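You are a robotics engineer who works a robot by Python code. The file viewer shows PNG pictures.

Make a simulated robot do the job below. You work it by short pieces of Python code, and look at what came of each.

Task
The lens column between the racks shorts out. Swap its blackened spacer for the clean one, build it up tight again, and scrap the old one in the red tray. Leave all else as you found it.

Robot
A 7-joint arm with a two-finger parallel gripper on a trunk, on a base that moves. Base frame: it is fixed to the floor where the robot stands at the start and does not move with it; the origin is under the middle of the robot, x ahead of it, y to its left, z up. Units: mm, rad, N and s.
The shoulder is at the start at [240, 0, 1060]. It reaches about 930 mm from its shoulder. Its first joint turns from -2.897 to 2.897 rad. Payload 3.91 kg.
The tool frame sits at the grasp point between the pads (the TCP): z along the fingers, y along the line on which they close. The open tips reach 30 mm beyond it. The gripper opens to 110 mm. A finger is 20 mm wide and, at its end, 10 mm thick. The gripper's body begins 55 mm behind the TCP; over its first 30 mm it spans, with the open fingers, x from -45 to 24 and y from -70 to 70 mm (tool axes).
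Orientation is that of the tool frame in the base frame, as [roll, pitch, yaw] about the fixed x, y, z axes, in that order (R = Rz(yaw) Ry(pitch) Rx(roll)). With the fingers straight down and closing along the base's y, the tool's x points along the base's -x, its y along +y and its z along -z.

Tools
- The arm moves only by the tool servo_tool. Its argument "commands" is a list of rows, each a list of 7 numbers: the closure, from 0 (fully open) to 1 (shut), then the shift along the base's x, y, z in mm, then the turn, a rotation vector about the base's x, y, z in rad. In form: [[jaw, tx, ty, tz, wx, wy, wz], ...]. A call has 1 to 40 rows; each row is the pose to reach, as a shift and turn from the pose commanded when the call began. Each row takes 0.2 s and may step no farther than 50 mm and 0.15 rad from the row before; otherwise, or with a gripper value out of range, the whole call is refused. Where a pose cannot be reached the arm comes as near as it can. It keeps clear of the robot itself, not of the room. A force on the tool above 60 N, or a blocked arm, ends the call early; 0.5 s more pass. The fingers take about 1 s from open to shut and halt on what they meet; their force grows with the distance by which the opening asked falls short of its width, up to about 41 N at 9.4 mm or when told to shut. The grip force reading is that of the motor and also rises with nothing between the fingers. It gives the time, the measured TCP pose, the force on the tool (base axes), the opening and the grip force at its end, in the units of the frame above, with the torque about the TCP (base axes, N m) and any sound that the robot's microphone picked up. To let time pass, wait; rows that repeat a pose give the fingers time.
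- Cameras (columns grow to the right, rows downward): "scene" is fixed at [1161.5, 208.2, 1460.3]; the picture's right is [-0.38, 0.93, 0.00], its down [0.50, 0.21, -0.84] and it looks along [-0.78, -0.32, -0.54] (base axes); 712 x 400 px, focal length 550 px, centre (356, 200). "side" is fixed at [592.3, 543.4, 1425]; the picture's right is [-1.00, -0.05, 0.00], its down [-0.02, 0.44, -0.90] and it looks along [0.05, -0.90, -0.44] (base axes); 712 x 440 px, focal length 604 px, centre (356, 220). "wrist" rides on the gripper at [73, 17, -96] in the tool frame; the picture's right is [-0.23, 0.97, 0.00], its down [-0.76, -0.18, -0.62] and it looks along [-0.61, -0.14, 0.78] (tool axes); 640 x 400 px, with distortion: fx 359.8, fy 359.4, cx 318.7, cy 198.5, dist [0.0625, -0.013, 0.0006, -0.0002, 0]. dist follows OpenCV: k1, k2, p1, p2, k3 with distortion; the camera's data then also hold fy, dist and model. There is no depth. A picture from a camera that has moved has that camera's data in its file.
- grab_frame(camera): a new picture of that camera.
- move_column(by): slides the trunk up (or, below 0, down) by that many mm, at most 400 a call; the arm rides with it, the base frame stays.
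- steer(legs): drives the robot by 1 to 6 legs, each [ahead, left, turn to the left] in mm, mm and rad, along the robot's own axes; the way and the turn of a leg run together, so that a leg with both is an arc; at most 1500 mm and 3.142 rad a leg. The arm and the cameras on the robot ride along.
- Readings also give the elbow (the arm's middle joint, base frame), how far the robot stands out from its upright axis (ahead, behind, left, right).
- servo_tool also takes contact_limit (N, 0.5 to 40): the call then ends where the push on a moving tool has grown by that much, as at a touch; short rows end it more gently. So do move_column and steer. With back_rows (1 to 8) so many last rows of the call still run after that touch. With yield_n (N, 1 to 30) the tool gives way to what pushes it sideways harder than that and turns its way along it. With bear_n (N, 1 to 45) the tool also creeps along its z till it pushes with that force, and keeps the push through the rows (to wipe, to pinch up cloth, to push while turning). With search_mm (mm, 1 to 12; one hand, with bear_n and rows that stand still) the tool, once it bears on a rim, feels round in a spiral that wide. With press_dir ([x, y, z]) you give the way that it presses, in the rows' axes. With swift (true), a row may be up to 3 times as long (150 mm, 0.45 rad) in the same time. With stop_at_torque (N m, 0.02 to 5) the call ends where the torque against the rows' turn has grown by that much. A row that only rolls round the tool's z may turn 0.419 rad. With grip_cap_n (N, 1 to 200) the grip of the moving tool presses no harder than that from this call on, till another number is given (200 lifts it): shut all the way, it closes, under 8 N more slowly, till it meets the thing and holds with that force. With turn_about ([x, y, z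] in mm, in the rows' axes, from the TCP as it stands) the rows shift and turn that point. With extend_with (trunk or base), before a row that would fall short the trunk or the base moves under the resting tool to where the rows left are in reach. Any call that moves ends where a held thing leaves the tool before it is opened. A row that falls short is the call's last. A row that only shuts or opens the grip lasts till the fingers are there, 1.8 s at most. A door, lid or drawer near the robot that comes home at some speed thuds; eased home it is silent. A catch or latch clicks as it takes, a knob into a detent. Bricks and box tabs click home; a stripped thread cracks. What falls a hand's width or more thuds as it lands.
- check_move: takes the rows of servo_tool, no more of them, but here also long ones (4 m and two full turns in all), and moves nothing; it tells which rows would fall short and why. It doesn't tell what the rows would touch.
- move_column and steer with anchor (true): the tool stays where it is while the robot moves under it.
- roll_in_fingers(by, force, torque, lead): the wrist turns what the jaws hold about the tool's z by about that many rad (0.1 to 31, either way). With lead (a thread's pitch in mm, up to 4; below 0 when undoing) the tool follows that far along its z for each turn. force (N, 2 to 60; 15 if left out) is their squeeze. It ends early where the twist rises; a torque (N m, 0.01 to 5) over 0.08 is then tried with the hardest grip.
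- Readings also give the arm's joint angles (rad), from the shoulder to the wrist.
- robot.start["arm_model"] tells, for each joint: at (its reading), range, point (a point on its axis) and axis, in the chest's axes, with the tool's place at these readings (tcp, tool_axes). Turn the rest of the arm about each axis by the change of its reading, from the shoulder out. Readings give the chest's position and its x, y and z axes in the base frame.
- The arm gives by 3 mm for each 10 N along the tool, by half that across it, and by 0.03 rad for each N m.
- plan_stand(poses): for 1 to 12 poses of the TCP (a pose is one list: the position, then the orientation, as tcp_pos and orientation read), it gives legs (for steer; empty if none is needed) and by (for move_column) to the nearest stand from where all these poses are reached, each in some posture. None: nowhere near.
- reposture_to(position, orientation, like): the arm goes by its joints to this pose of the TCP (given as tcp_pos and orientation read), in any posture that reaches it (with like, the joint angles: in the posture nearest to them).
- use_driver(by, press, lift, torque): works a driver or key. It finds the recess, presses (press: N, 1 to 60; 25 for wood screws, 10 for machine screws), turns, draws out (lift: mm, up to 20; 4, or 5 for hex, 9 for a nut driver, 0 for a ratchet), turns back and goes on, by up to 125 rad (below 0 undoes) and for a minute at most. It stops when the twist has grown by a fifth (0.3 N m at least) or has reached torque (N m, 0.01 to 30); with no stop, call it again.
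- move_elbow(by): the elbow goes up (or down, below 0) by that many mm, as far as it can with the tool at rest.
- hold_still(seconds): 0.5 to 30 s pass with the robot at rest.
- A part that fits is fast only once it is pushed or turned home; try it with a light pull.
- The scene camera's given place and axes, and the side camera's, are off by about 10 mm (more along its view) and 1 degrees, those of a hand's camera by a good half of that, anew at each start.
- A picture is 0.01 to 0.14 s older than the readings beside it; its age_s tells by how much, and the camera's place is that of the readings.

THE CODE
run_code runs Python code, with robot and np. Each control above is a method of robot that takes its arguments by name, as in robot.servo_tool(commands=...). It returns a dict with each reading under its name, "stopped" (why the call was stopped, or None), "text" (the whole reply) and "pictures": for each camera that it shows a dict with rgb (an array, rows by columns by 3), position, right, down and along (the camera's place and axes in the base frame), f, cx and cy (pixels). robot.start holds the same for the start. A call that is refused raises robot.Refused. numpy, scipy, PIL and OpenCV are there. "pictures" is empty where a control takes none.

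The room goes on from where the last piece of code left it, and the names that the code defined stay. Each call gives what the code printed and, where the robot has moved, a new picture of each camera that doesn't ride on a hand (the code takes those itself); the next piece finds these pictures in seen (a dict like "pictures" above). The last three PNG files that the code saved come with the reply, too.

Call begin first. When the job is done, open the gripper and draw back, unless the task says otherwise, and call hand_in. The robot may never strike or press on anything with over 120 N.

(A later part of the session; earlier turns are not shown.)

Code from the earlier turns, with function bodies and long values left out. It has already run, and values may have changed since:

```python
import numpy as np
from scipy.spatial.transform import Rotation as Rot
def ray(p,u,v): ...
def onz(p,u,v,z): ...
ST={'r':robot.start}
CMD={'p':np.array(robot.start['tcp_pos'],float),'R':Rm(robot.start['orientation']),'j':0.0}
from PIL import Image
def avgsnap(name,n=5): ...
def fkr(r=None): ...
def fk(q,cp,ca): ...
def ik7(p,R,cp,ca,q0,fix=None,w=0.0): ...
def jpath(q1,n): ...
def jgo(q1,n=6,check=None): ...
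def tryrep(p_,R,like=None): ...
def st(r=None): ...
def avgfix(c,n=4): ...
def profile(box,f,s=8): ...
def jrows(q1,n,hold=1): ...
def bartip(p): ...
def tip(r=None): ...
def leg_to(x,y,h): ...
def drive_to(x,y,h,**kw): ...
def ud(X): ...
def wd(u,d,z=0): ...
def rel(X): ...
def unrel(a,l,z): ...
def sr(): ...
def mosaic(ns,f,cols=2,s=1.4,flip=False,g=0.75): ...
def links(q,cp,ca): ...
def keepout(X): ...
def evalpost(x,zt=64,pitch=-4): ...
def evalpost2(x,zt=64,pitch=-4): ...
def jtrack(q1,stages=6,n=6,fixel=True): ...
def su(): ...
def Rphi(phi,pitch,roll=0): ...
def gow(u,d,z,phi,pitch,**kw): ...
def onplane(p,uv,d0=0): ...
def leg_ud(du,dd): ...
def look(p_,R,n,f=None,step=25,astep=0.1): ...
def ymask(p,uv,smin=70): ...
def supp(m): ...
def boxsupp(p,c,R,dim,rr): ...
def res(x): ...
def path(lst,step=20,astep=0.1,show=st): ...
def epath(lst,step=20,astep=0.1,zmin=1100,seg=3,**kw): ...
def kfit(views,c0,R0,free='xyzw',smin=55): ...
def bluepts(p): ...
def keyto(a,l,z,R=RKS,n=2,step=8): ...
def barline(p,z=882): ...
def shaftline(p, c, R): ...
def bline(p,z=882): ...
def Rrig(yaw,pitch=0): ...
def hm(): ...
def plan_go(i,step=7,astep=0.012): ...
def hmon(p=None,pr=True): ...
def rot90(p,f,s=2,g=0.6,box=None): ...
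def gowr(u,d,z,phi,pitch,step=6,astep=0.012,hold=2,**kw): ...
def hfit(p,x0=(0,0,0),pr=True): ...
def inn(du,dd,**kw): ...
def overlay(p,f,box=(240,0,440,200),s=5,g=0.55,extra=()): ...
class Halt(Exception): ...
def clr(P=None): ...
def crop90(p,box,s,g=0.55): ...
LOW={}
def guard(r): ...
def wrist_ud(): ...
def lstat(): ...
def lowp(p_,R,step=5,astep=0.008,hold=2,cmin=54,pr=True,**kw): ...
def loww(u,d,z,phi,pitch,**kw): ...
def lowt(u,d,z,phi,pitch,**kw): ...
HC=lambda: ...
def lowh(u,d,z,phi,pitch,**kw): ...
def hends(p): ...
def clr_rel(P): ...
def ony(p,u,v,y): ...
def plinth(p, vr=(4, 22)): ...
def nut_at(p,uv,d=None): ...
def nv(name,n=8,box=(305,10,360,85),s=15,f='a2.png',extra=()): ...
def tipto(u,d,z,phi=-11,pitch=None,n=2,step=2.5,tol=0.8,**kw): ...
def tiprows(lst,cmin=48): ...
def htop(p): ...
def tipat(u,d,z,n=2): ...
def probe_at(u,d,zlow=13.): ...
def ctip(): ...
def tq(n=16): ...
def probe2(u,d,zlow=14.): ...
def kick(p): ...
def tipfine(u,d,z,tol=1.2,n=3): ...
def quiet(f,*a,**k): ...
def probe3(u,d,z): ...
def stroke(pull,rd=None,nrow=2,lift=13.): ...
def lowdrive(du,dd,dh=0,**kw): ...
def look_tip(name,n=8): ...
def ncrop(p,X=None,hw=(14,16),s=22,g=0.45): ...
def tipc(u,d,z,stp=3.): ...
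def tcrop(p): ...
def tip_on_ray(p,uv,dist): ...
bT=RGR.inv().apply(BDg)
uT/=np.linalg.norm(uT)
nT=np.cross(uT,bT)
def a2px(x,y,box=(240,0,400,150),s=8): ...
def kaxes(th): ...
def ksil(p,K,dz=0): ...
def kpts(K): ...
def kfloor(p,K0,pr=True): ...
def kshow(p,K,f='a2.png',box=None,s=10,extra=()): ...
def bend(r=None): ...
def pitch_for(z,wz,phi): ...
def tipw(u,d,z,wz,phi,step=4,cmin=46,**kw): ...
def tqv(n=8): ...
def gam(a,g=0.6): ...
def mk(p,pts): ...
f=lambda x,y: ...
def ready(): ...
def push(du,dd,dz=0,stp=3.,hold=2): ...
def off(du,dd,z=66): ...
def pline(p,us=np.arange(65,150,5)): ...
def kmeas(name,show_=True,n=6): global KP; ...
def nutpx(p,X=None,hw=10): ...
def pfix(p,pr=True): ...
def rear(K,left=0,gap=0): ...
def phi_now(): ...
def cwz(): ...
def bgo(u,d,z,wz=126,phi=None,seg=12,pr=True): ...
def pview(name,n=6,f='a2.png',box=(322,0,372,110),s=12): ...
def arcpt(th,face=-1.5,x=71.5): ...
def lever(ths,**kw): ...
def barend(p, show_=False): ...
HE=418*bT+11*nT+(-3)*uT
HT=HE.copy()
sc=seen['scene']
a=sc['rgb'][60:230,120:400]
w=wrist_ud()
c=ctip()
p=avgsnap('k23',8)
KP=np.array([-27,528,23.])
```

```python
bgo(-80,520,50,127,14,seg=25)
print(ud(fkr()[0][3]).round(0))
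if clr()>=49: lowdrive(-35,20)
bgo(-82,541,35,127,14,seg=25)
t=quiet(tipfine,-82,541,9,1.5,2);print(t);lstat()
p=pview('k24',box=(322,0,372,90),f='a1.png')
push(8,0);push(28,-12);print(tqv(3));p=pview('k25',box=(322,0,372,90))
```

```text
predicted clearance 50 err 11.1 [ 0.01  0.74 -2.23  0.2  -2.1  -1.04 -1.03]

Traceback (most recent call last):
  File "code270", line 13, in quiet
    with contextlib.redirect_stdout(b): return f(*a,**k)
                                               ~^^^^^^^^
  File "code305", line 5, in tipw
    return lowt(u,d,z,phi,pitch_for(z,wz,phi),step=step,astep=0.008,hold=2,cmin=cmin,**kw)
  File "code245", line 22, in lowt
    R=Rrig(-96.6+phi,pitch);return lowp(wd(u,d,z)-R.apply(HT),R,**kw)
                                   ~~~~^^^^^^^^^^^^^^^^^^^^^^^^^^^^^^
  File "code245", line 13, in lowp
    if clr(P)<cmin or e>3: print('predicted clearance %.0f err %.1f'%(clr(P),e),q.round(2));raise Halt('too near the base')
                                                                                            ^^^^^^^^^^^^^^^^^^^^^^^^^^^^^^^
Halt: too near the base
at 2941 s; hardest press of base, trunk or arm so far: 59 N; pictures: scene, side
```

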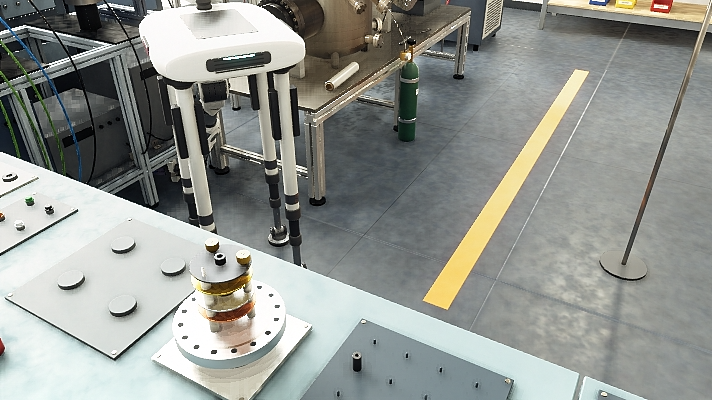

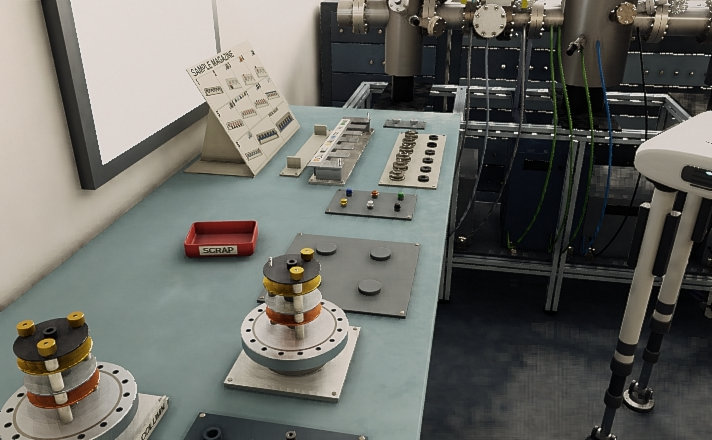

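```python
lstat()
def recentre(wb=(-335,555),z=None):
    w=wrist_ud();b=ud([*ST['r']['robot x, y, heading'][:2],0]);e=np.array(wb)-(w-b)[:2];c=ctip();bgo(c[0]+e[0],c[1]+e[1],c[2] if z is None else z,cwz(),None,seg=20,pr=False);print('clr %.0f'%clr())
def drive_tip(u,d):
    t=ud(tip());lowdrive(u-t[0],d-t[1])
c=ctip();bgo(-26,485,55,127,14,seg=25)
recentre();drive_tip(-84,525)
```

```text
q [ 0.05  0.74 -2.22  0.29 -2.09 -1.04 -1.11] h 695.6 clr 50 base [ 129. -673.] el [-142. -284.  416.] wr [-234.5  -86.2  127.3] phi 13.34 pitch -5.29 tip [-44.  502.2  67.3]
min clr 56
q [ 0.2   0.78 -2.22  0.53 -2.16 -0.95 -1.22] h 693.2 clr 56 base [ 129. -673.] el [-178. -300.  423.] wr [-223.2  -99.   125.7] phi 14.16 pitch -6.39 tip [-24.6 485.4  53.9]
clr 57
after drive clr 54
q [ 0.32  0.8  -2.25  0.7  -2.16 -0.9  -1.32] h 693.6 clr 55 base [  51. -613.] el [-276. -261.  427.] wr [-284.8  -59.5  126.7] phi 13.93 pitch -6.28 tip [-88.4 525.7  56.1]
at 2947 s; hardest press of base, trunk or arm so far: 59 N; pictures: scene, side
```

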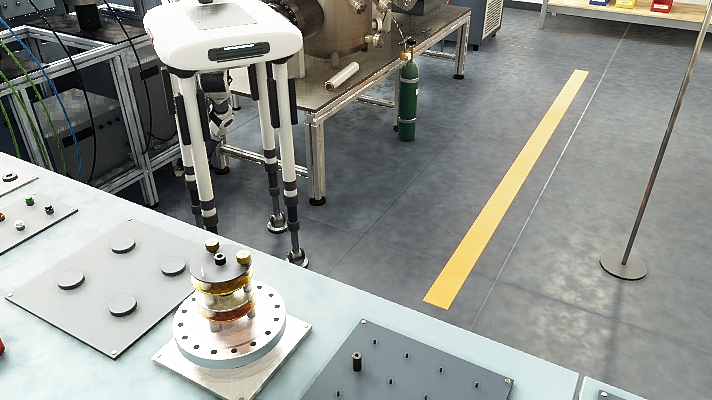

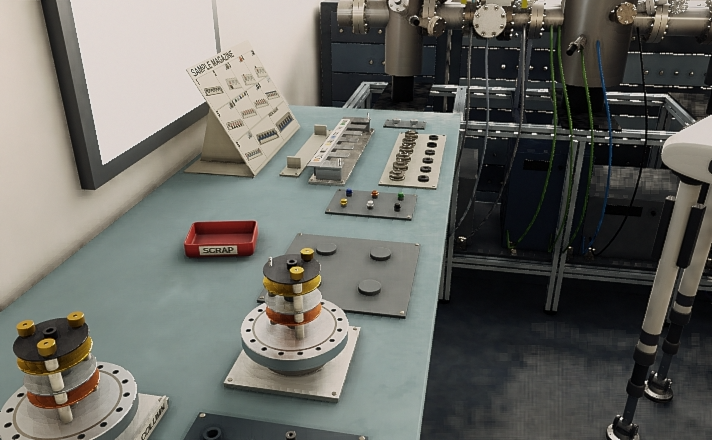

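```python
bgo(-80,544,35,127,14,seg=25)
t=quiet(tipfine,-80,544,9,1.5,2);print(t)
p=pview('k24',box=(322,0,372,90),f='a1.png')
push(8,0);push(28,-12);print(tqv(3));p=pview('k25',box=(322,0,372,90))
```

```text
min clr 53
q [ 0.21  0.78 -2.21  0.6  -2.15 -0.88 -1.27] h 693.6 clr 53 base [  51. -613.] el [-253. -242.  424.] wr [-275.9  -35.   127.2] phi 14.07 pitch -8.23 tip [-78.9 547.1  35.6]
[-79.26345895 544.40691794  10.09573021]
bar end [-70.5 544.8   8.8] clr 53
bar end [-40.2 530.7   7.6] clr 52
[ 0.255 -0.077  0.013]
at 2956 s; hardest press of base, trunk or arm so far: 59 N; pictures: scene, side, a1.png, a2.png
```

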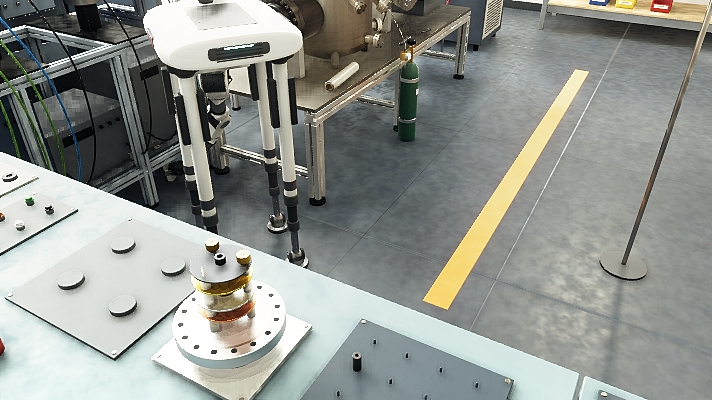

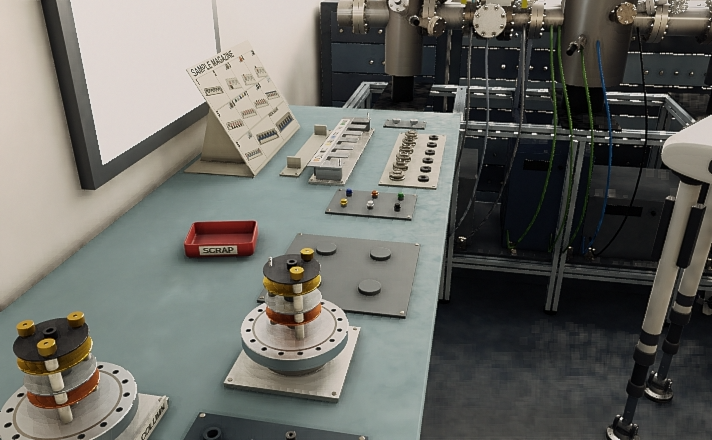

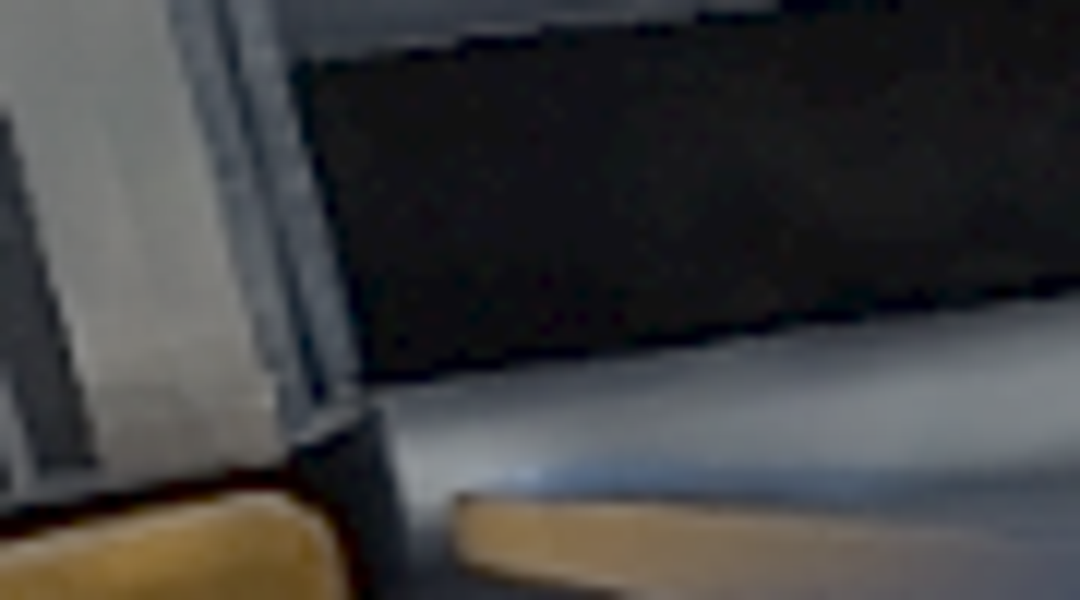

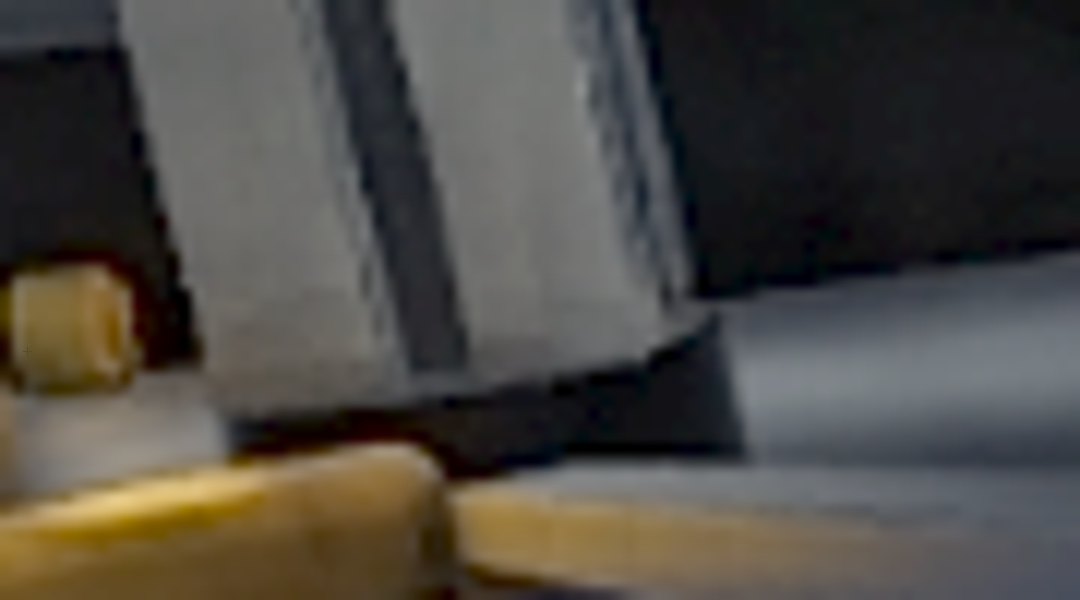

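```python
def over(K,z=74,phi=None,back=25):
    c=ctip();w=wrist_ud()
    if phi is None:
        phi=np.degrees(np.arctan2(K[0]+8-w[0],K[1]-back-w[1]))-4.6
    bgo(K[0]+8,K[1]-back,z,cwz(),phi,seg=25,pr=False);lstat()
off(-4,1,74);KP=np.array([7,513,18.]);over(KP,phi=17);p=kmeas('k26')
```

```text
up at [-46.5 532.4  73.6] clr 50
q [ 0.44  0.76 -2.28  0.97 -2.15 -0.82 -1.55] h 693.6 clr 45 base [  51. -613.] el [-284. -288.  418.] wr [-212.1  -87.   125.3] phi 17.09 pitch -4.55 tip [ 16.7 488.3  73.1]
   plinth line off by 0.67 px (19), nut sideways 0.00
key handle [  8.4 527.2  11. ] res 0.21 grow -0.44 shaft angle 15.5 (contrast 17.4)
   KP [  8.4 527.2  15.5] key tip [ 46.2 663.1] L [ 48.9 516. ] R [-32.  538.5]
at 2962 s; hardest press of base, trunk or arm so far: 59 N; pictures: scene, side, a2.png
```

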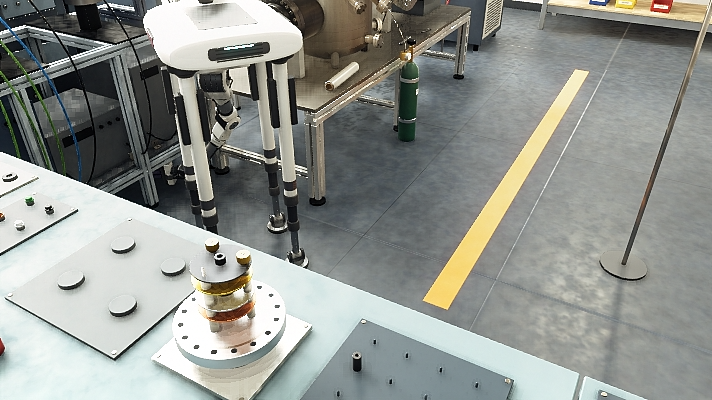

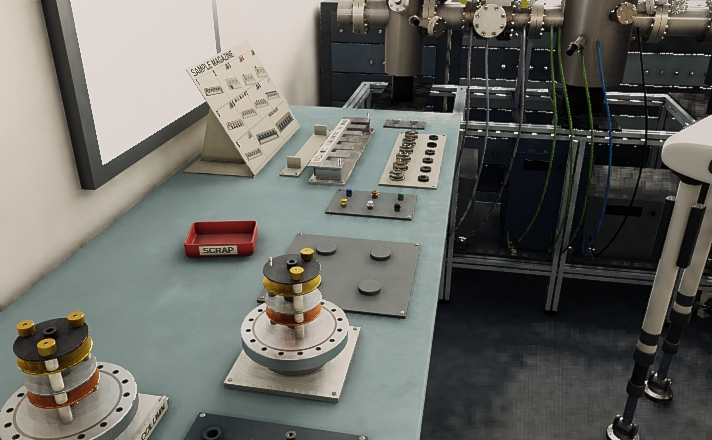

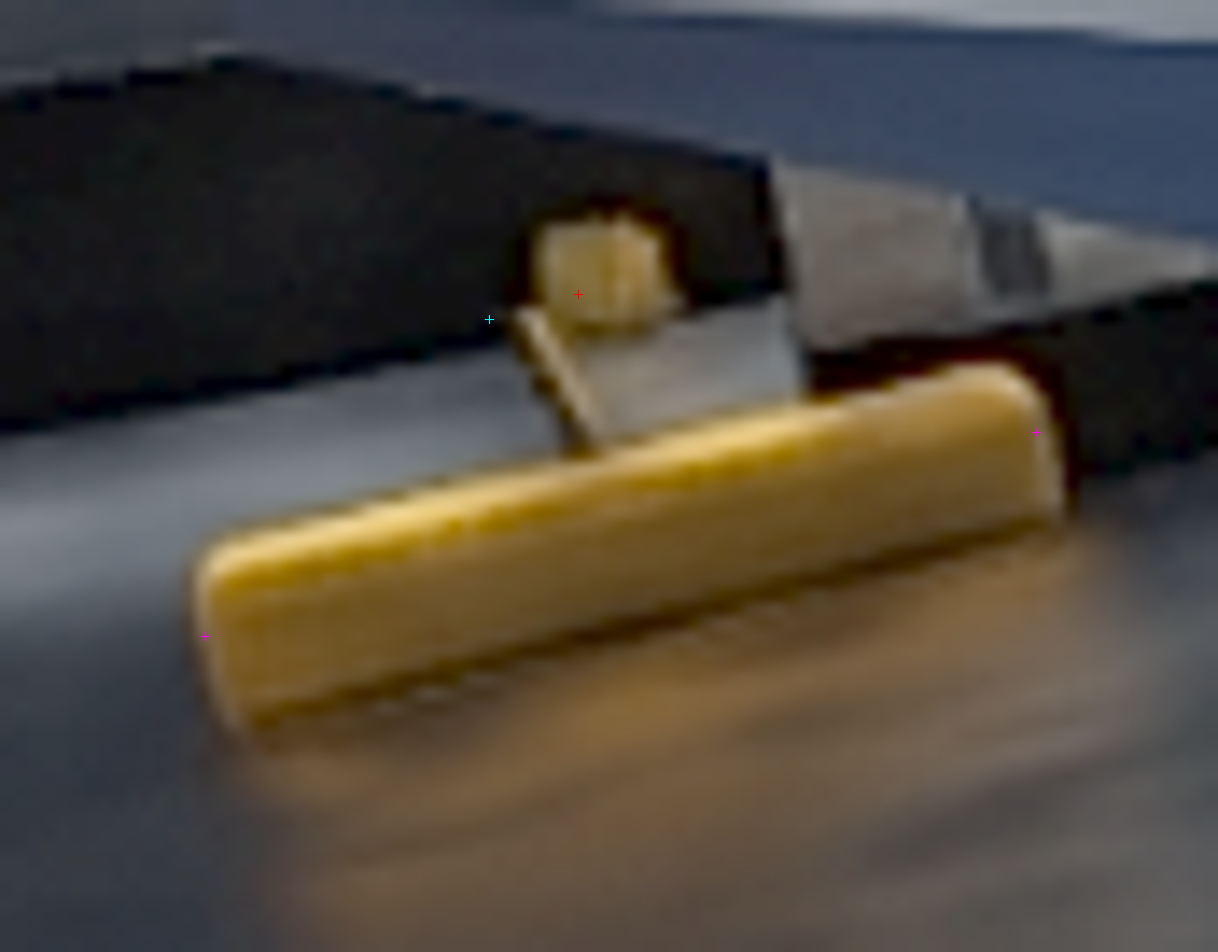

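```python
KP=np.array([8.4,523,14.5])
def endpt(K,face,gap=0,side=-1):
    t=np.radians(K[2]);n=np.array([np.cos(t),-np.sin(t)]);s=np.array([np.sin(t),np.cos(t)]);ph=np.radians(phi_now()+1.3)
    return np.array(K[:2])+side*(42+gap)*n+face*s+side*7*np.array([np.cos(ph),-np.sin(ph)])
bgo(-44,535,40,127,15,seg=25);a=endpt(KP,6,6);print(a)
t=quiet(tipfine,a[0],a[1],9,1.5,2);print(t)
push(35,-8);print(tqv(3))
off(-4,1,74);KP=KP+[29,-7,1];over(KP,phi=20);p=kmeas('k27')
```

```text
min clr 49
q [ 0.25  0.78 -2.22  0.71 -2.14 -0.84 -1.35] h 693.6 clr 53 base [  51. -613.] el [-260. -249.  424.] wr [-251.3  -44.   124.9] phi 15.39 pitch -7.49 tip [-40.6 534.5  41.2]
[-43.28744376 542.791793  ]
[-42.53345045 542.10518005  10.02140568]
bar end [ -9.1 534.4  10.9] clr 50
[ 0.266 -0.073  0.452]
up at [-10.9 535.6  73.4] clr 49
q [ 0.35  0.78 -2.27  0.92 -2.16 -0.84 -1.5 ] h 693.6 clr 50 base [  51. -613.] el [-276. -270.  422.] wr [-211.8  -70.8  126.3] phi 20.12 pitch -4.81 tip [ 47.  491.4  71.2]
   plinth line off by -1.00 px (19), nut sideways 0.00
key handle [ 35.9 521.   16.9] res 0.22 grow -0.68 shaft angle 16.9 (contrast 36.0)
   KP [ 35.9 521.   16.9] key tip [ 76.8 655.9] L [ 76.1 508.8] R [ -4.3 533.2]
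at 2980 s; hardest press of base, trunk or arm so far: 59 N; pictures: scene, side, a2.png
```

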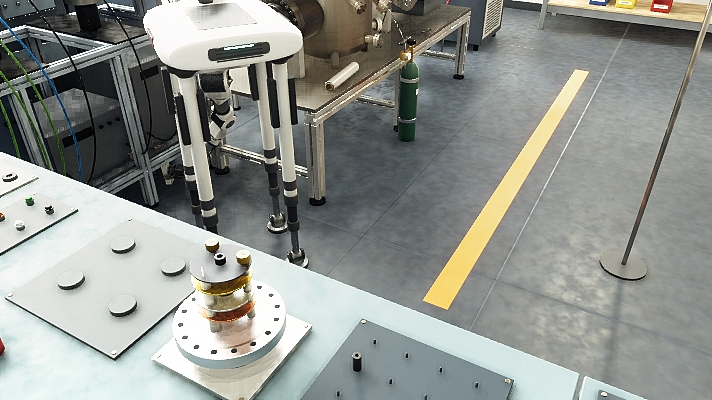

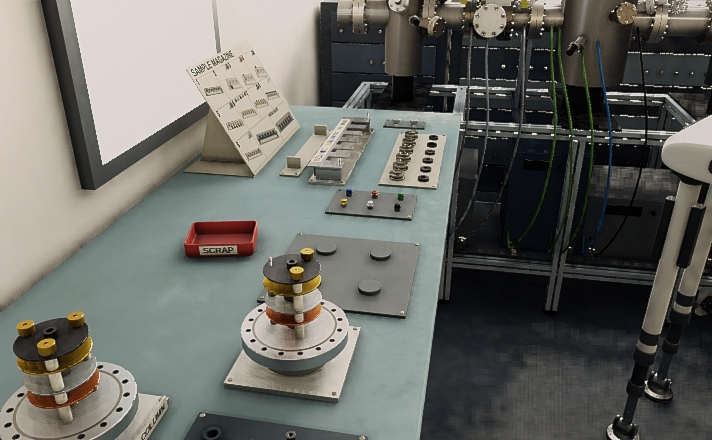

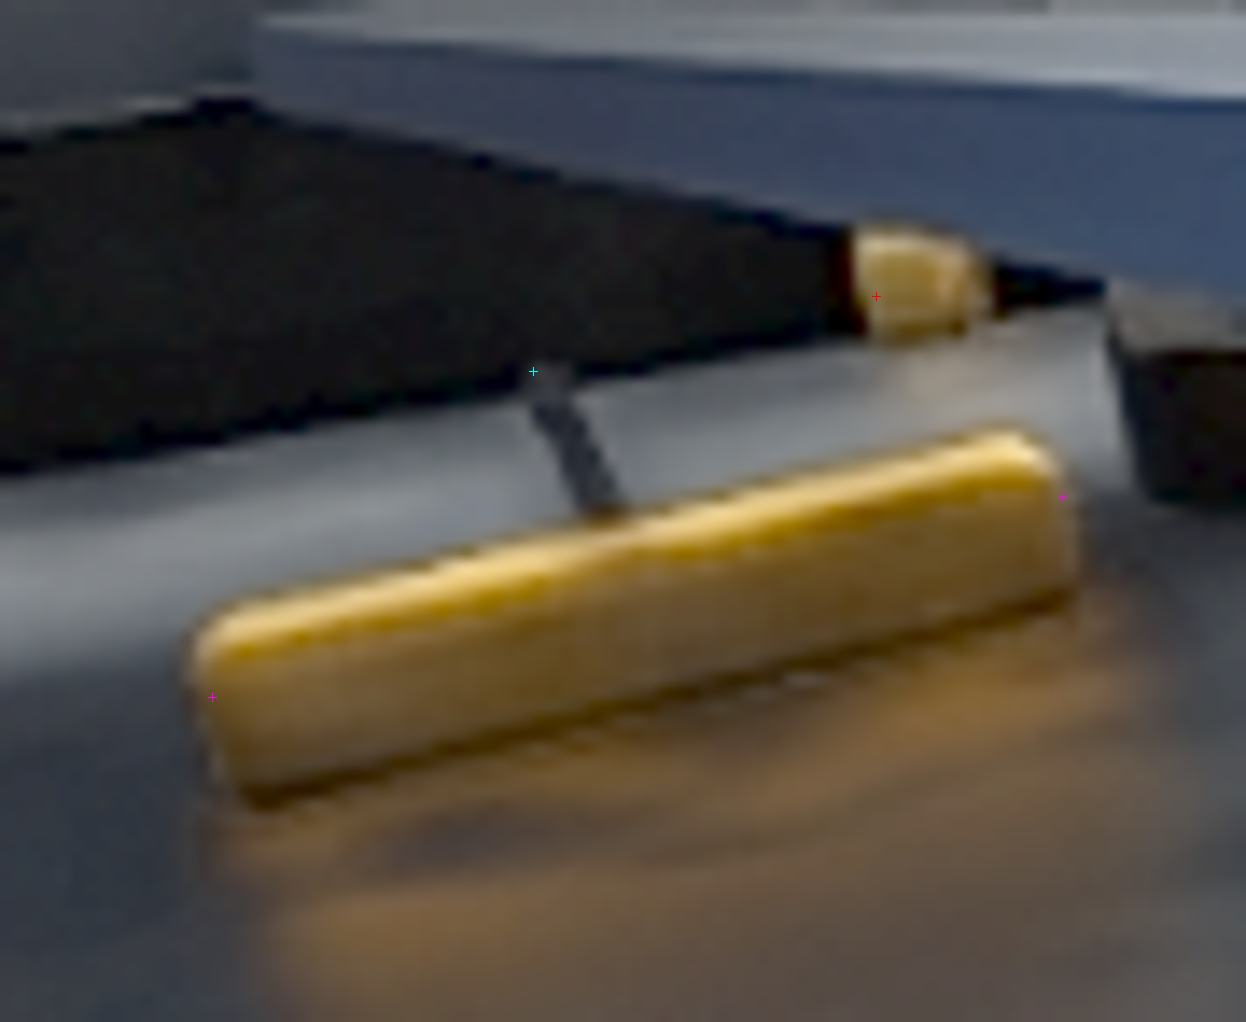

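```python
KP=np.array([36,517,16.5])
def sweep(dphi,beta=0,ds=10.7,n=None,side=1):
    n=n or int(np.ceil(abs(dphi)*ds/4));c=ctip();ph=phi_now();wz=cwz();p0,R0=CMD['p'],CMD['R'];rows=[];r=ST['r'];off_=np.array(r['tcp_pos'])-fkr()[2];q=np.array(r['joint angles']);X=c[:2].copy()
    for i in range(n):
        a=np.radians(ph+1.3+dphi*(i+.5)/n+beta);X=X+side*ds*abs(dphi)/n*np.array([np.cos(a),-np.sin(a)]);f=ph+dphi*(i+1)/n
        R=Rrig(-96.6+f,pitch_for(c[2],wz,f));p_=wd(*X,c[2])-R.apply(HT);rows.append([1.0,*map(float,p_-p0),*map(float,(R*R0.inv()).as_rotvec())])
        q,e,P=ik7(p_-off_,R,r['chest position'],r['chest axes'],q,w=5.)
        if clr(P)<44 or e>3: raise Halt('clearance %.0f err %.1f'%(clr(P),e))
    w=ud(p_-R.apply([0,0,205]))
    if w[1]>-20: raise Halt('wrist too deep %s'%w)
    rows+=[rows[-1]]*2;r=robot.servo_tool(commands=rows);ST['r']=r;guard(r);CMD['p']=p_;CMD['R']=R
    LOW['p']=rel(p_);LOW['R']=Rot.from_euler('z',-r['robot x, y, heading'][2])*R;lstat()
bgo(-14,535,40,127,17,seg=25);a=endpt(KP,14,5);print(a)
t=quiet(tipfine,a[0],a[1],9,1.5,2);print(t);lstat()
sweep(8.5,beta=1);print(tqv(3));p=pview('k28a',box=(312,0,362,90),f='a1.png')
off(-4,1,74);KP=KP+[80,-33,8];over(KP,phi=29);p=kmeas('k28')
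```

```text
min clr 52
q [ 0.21  0.78 -2.22  0.69 -2.13 -0.85 -1.35] h 693.6 clr 53 base [  51. -613.] el [-253. -242.  424.] wr [-240.5  -37.2  126.5] phi 17.14 pitch -7.74 tip [-12.4 534.2  40. ]
[-11.73429106 545.97014468]
[-12.78696683 545.89532258   7.1969171 ]
q [ 0.11  0.78 -2.2   0.59 -2.12 -0.82 -1.27] h 693.5 clr 54 base [  51. -613.] el [-235. -227.  424.] wr [-239.   -20.   127.9] phi 17.12 pitch -10.96 tip [-12.8 545.9   7.2]
Traceback (most recent call last):
  File "code346", line 15, in <module>
    sweep(8.5,beta=1);print(tqv(3));p=pview('k28a',box=(312,0,362,90),f='a1.png')
    ~~~~~^^^^^^^^^^^^
  File "code346", line 10, in sweep
    if w[1]>-20: raise Halt('wrist too deep %s'%w)
                 ^^^^^^^^^^^^^^^^^^^^^^^^^^^^^^^^^
Halt: wrist too deep [-237.24519654  -16.98233208  126.87637135]
at 2988 s; hardest press of base, trunk or arm so far: 59 N; pictures: scene, side
```

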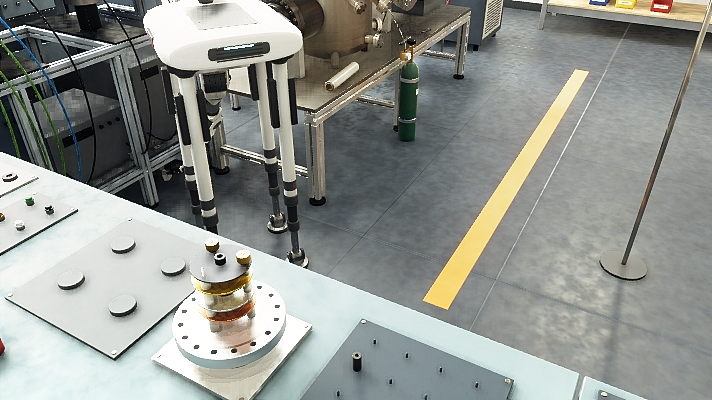

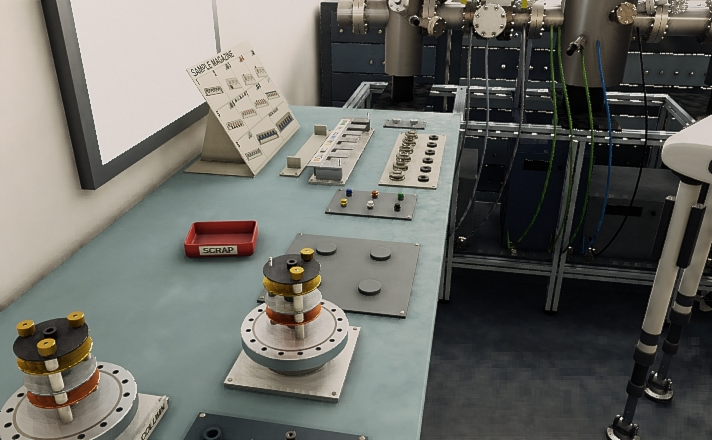

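```python
push(-1,-3,2)
sweep(7,beta=1,ds=12.8);print(tqv(3));p=pview('k28a',box=(312,0,362,90),f='a1.png')
off(-4,1,74);KP=KP+[78,-33,7];over(KP,phi=28);p=kmeas('k28')
```

```text
bar end [-13.1 544.3   8.3] clr 55
q [ 0.12  0.8  -2.26  0.67 -2.17 -0.84 -1.28] h 693.6 clr 57 base [  51. -613.] el [-241. -226.  427.] wr [-223.3  -26.1  126.4] phi 24.00 pitch -10.62 tip [ 69.4 509.3   9.3]
[ 0.254 -0.067  0.092]
up at [ 65.3 510.5  73.8] clr 57
q [ 0.27  0.81 -2.32  0.88 -2.21 -0.9  -1.41] h 693.6 clr 57 base [  51. -613.] el [-270. -251.  429.] wr [-209.5  -61.9  126.5] phi 27.75 pitch -4.50 tip [121.7 461.2  74.9]
   plinth line off by 1.56 px (7), nut sideways 0.00
key handle [109.4 480.7  20.1] res 0.18 grow -0.05 shaft angle 18.8 (contrast 32.0)
   KP [109.4 480.7  18.8] key tip [154.9 614.2] L [149.2 467.2] R [ 69.7 494.3]
at 3001 s; hardest press of base, trunk or arm so far: 59 N; pictures: scene, side, a1.png, a2.png
```

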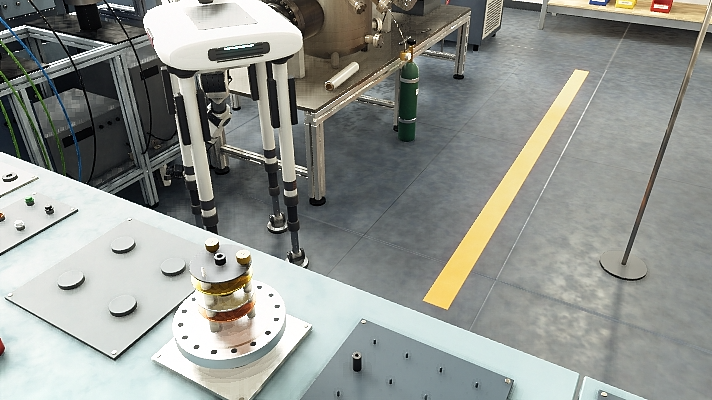

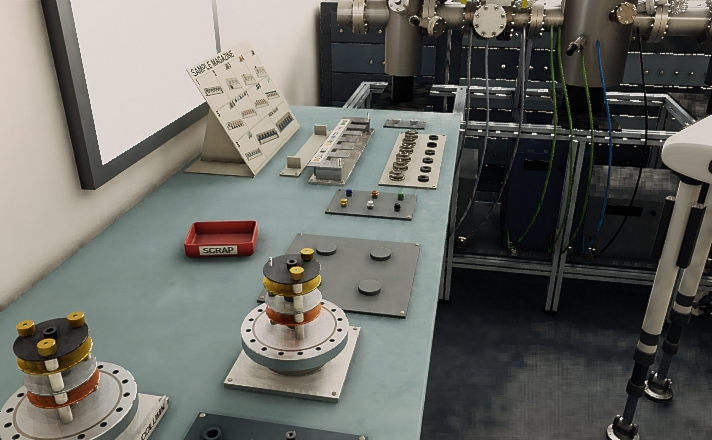

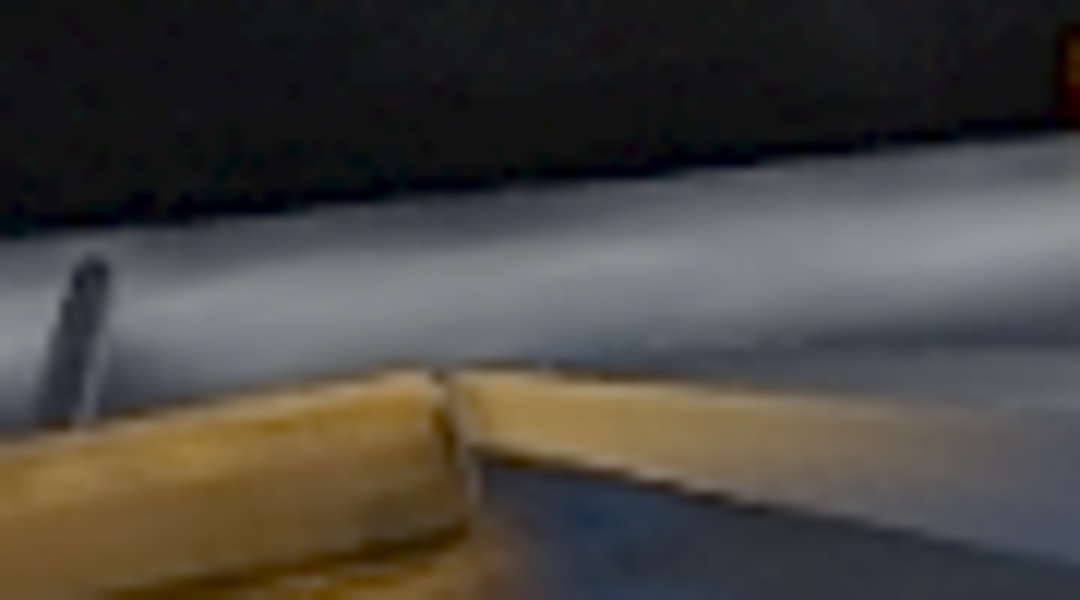

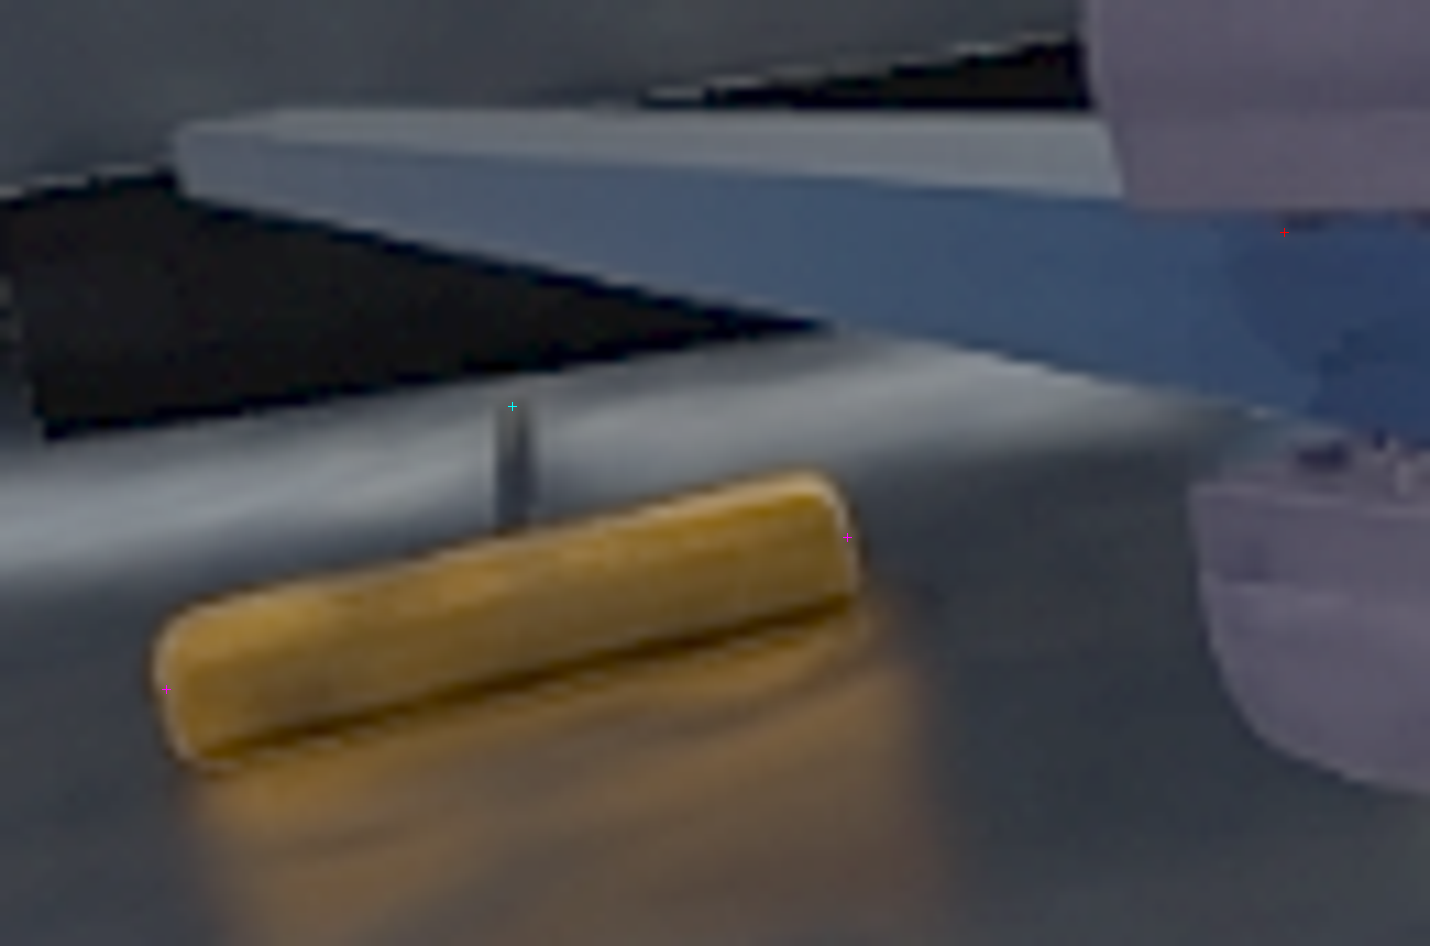

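```python
KP=np.array([110,481,19.])
bgo(62,498,40,127,24,seg=25);a=endpt(KP,17,5);print(a)
t=quiet(tipfine,a[0],a[1],9,1.5,2);print(t);lstat()
sweep(10,beta=6,ds=10.7);print(tqv(3));p=pview('k29a',box=(312,0,362,90),f='a1.png')
off(-4,1,74);KP=KP+[75,-60,-25];bgo(175,400,80,127,35,seg=25);p=avgsnap('k29',6);overlay(p,'a2.png',box=(270,0,350,120),s=11);K,ths=kfloor(p,KP)
```

```text
min clr 58
q [ 0.2   0.81 -2.29  0.74 -2.18 -0.88 -1.32] h 693.6 clr 58 base [  51. -613.] el [-258. -238.  429.] wr [-232.7  -41.1  128.1] phi 24.21 pitch -7.78 tip [ 64.  497.9  41.4]
[ 64.76670772 515.36702409]
[ 65.65754654 515.11518399   8.54612784]
q [ 0.08  0.8  -2.26  0.6  -2.17 -0.87 -1.23] h 693.6 clr 57 base [  51. -613.] el [-232. -221.  427.] wr [-229.9  -18.5  126.7] phi 24.32 pitch -10.71 tip [ 65.7 515.1   8.5]
q [ 0.08  0.82 -2.33  0.62 -2.29 -0.94 -1.17] h 693.0 clr 60 base [  51. -613.] el [-237. -218.  431.] wr [-232.7  -21.9  126.5] phi 34.27 pitch -10.58 tip [150.7 452.8   9.7]
[ 0.239 -0.003  0.403]
up at [145.3 454.3  72.8] clr 59
min clr 60
q [ 0.34  0.84 -2.37  0.95 -2.35 -0.92 -1.36] h 692.6 clr 60 base [  51. -613.] el [-286. -261.  433.] wr [-218.9  -78.6  128. ] phi 34.91 pitch -4.37 tip [175.1 399.2  77.7]
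Traceback (most recent call last):
  File "code348", line 5, in <module>
    off(-4,1,74);KP=KP+[75,-60,-25];bgo(175,400,80,127,35,seg=25);p=avgsnap('k29',6);overlay(p,'a2.png',box=(270,0,350,120),s=11);K,ths=kfloor(p,KP)
                                                                                                                                        ~~~~~~^^^^^^
  File "code304", line 13, in kfloor
    n,lab,stats,cen=cv2.connectedComponentsWithStats(m);i=1+np.argmax(stats[1:,4]);v,u=np.nonzero(lab==i)
                                                            ~~~~~~~~~^^^^^^^^^^^^^
ValueError: attempt to get argmax of an empty sequence
at 3021 s; hardest press of base, trunk or arm so far: 59 N; pictures: scene, side, a1.png, a2.png
```

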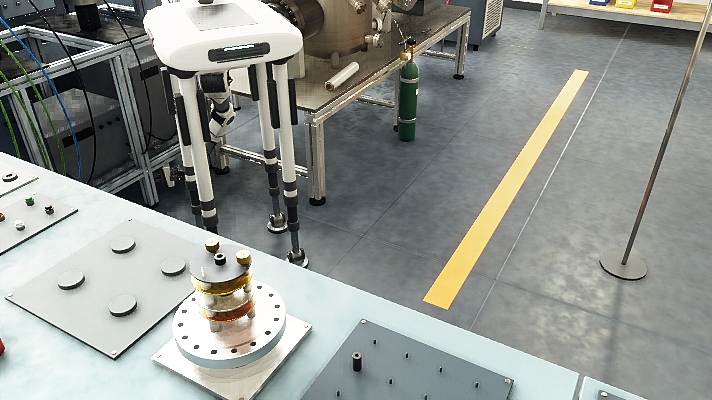

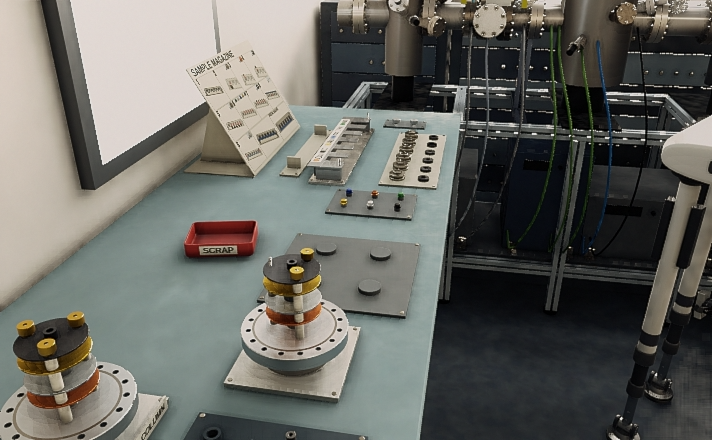

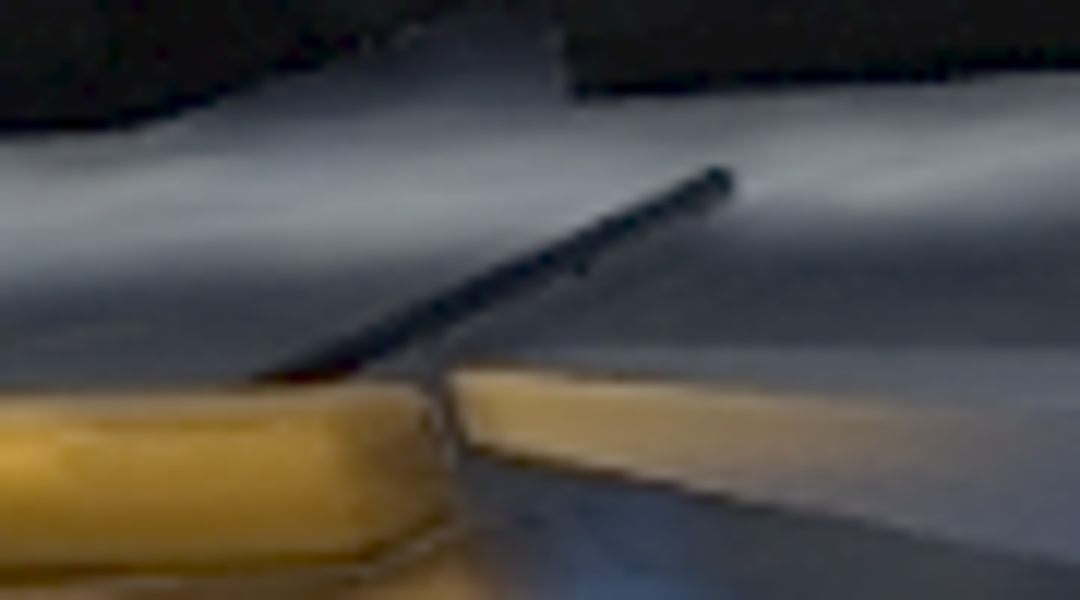

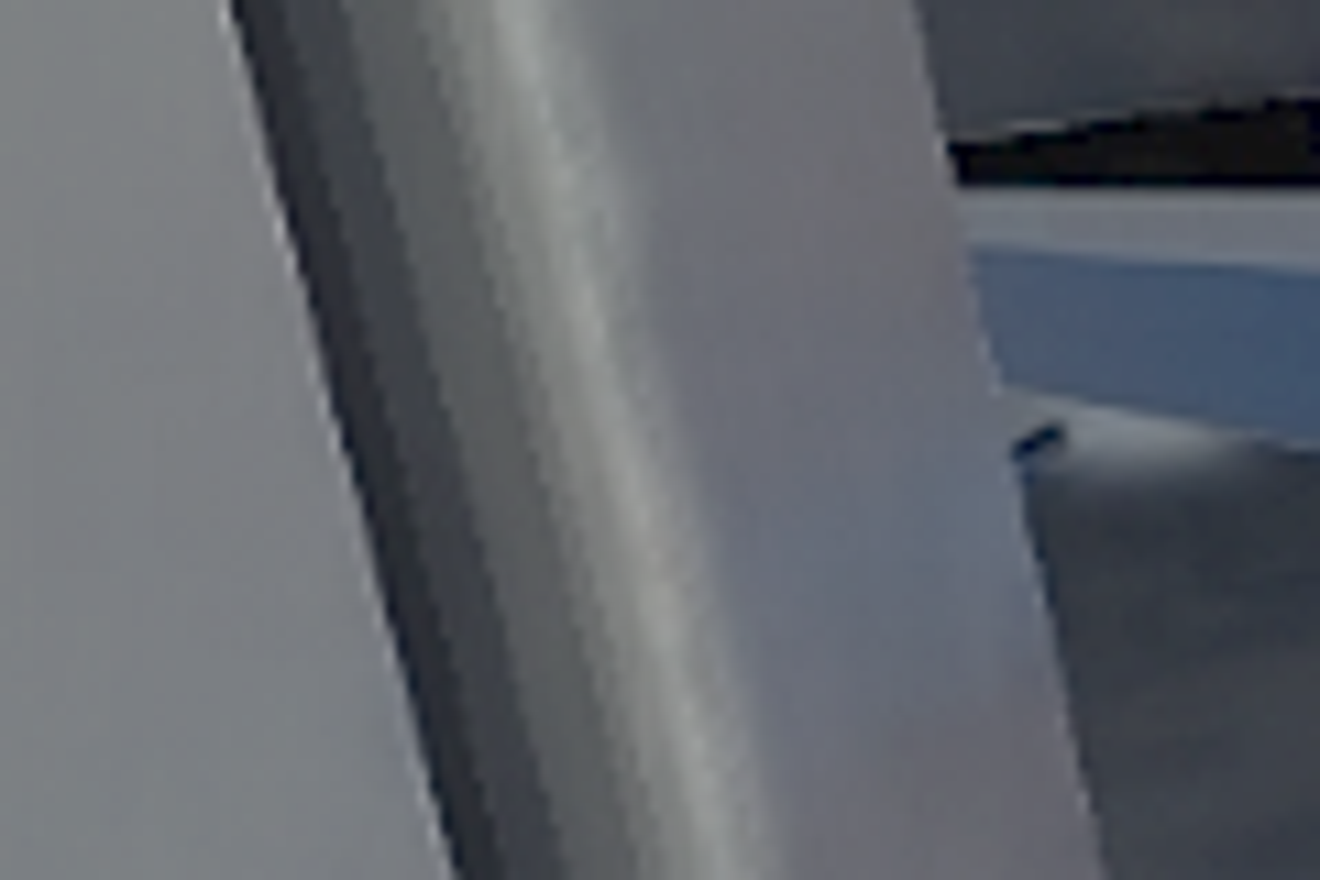

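```python
bgo(143,455,60,127,34,seg=25);quiet(tipc,145,456,9,8);print(ud(tip()).round(1));lstat()
sweep(5,beta=6,ds=10.7);p=pview('k30a',box=(312,0,362,90),f='a1.png');print(tqv(2))
sweep(4.5,beta=4,ds=10.7);p=pview('k30b',box=(312,0,362,120),f='a2.png');print(tqv(2))
```

```text
min clr 59
q [ 0.14  0.82 -2.3   0.66 -2.33 -1.   -1.19] h 692.6 clr 59 base [  51. -613.] el [-248. -227.  430.] wr [-240.9  -28.3  128.4] phi 34.03 pitch -6.14 tip [144.6 454.   59.2]
[147.6 455.9   9. ]
q [ 0.09  0.82 -2.3   0.62 -2.33 -0.93 -1.15] h 692.6 clr 59 base [  51. -613.] el [-238. -219.  430.] wr [-234.5  -19.4  128.1] phi 34.13 pitch -10.78 tip [147.6 455.9   9. ]
q [ 0.08  0.84 -2.35  0.63 -2.36 -0.98 -1.12] h 692.6 clr 62 base [  51. -613.] el [-239. -216.  433.] wr [-236.8  -20.9  128.4] phi 39.10 pitch -10.93 tip [184.8 419.3   8.1]
[ 0.239 -0.045 -0.039]
q [ 0.06  0.84 -2.38  0.62 -2.4  -1.02 -1.11] h 692.6 clr 62 base [  51. -613.] el [-237. -214.  434.] wr [-235.8  -22.5  126.9] phi 43.47 pitch -10.66 tip [218.5 384.7   9.3]
[ 0.239 -0.005  0.315]
at 3036 s; hardest press of base, trunk or arm so far: 59 N; pictures: scene, side, a1.png, a2.png
```

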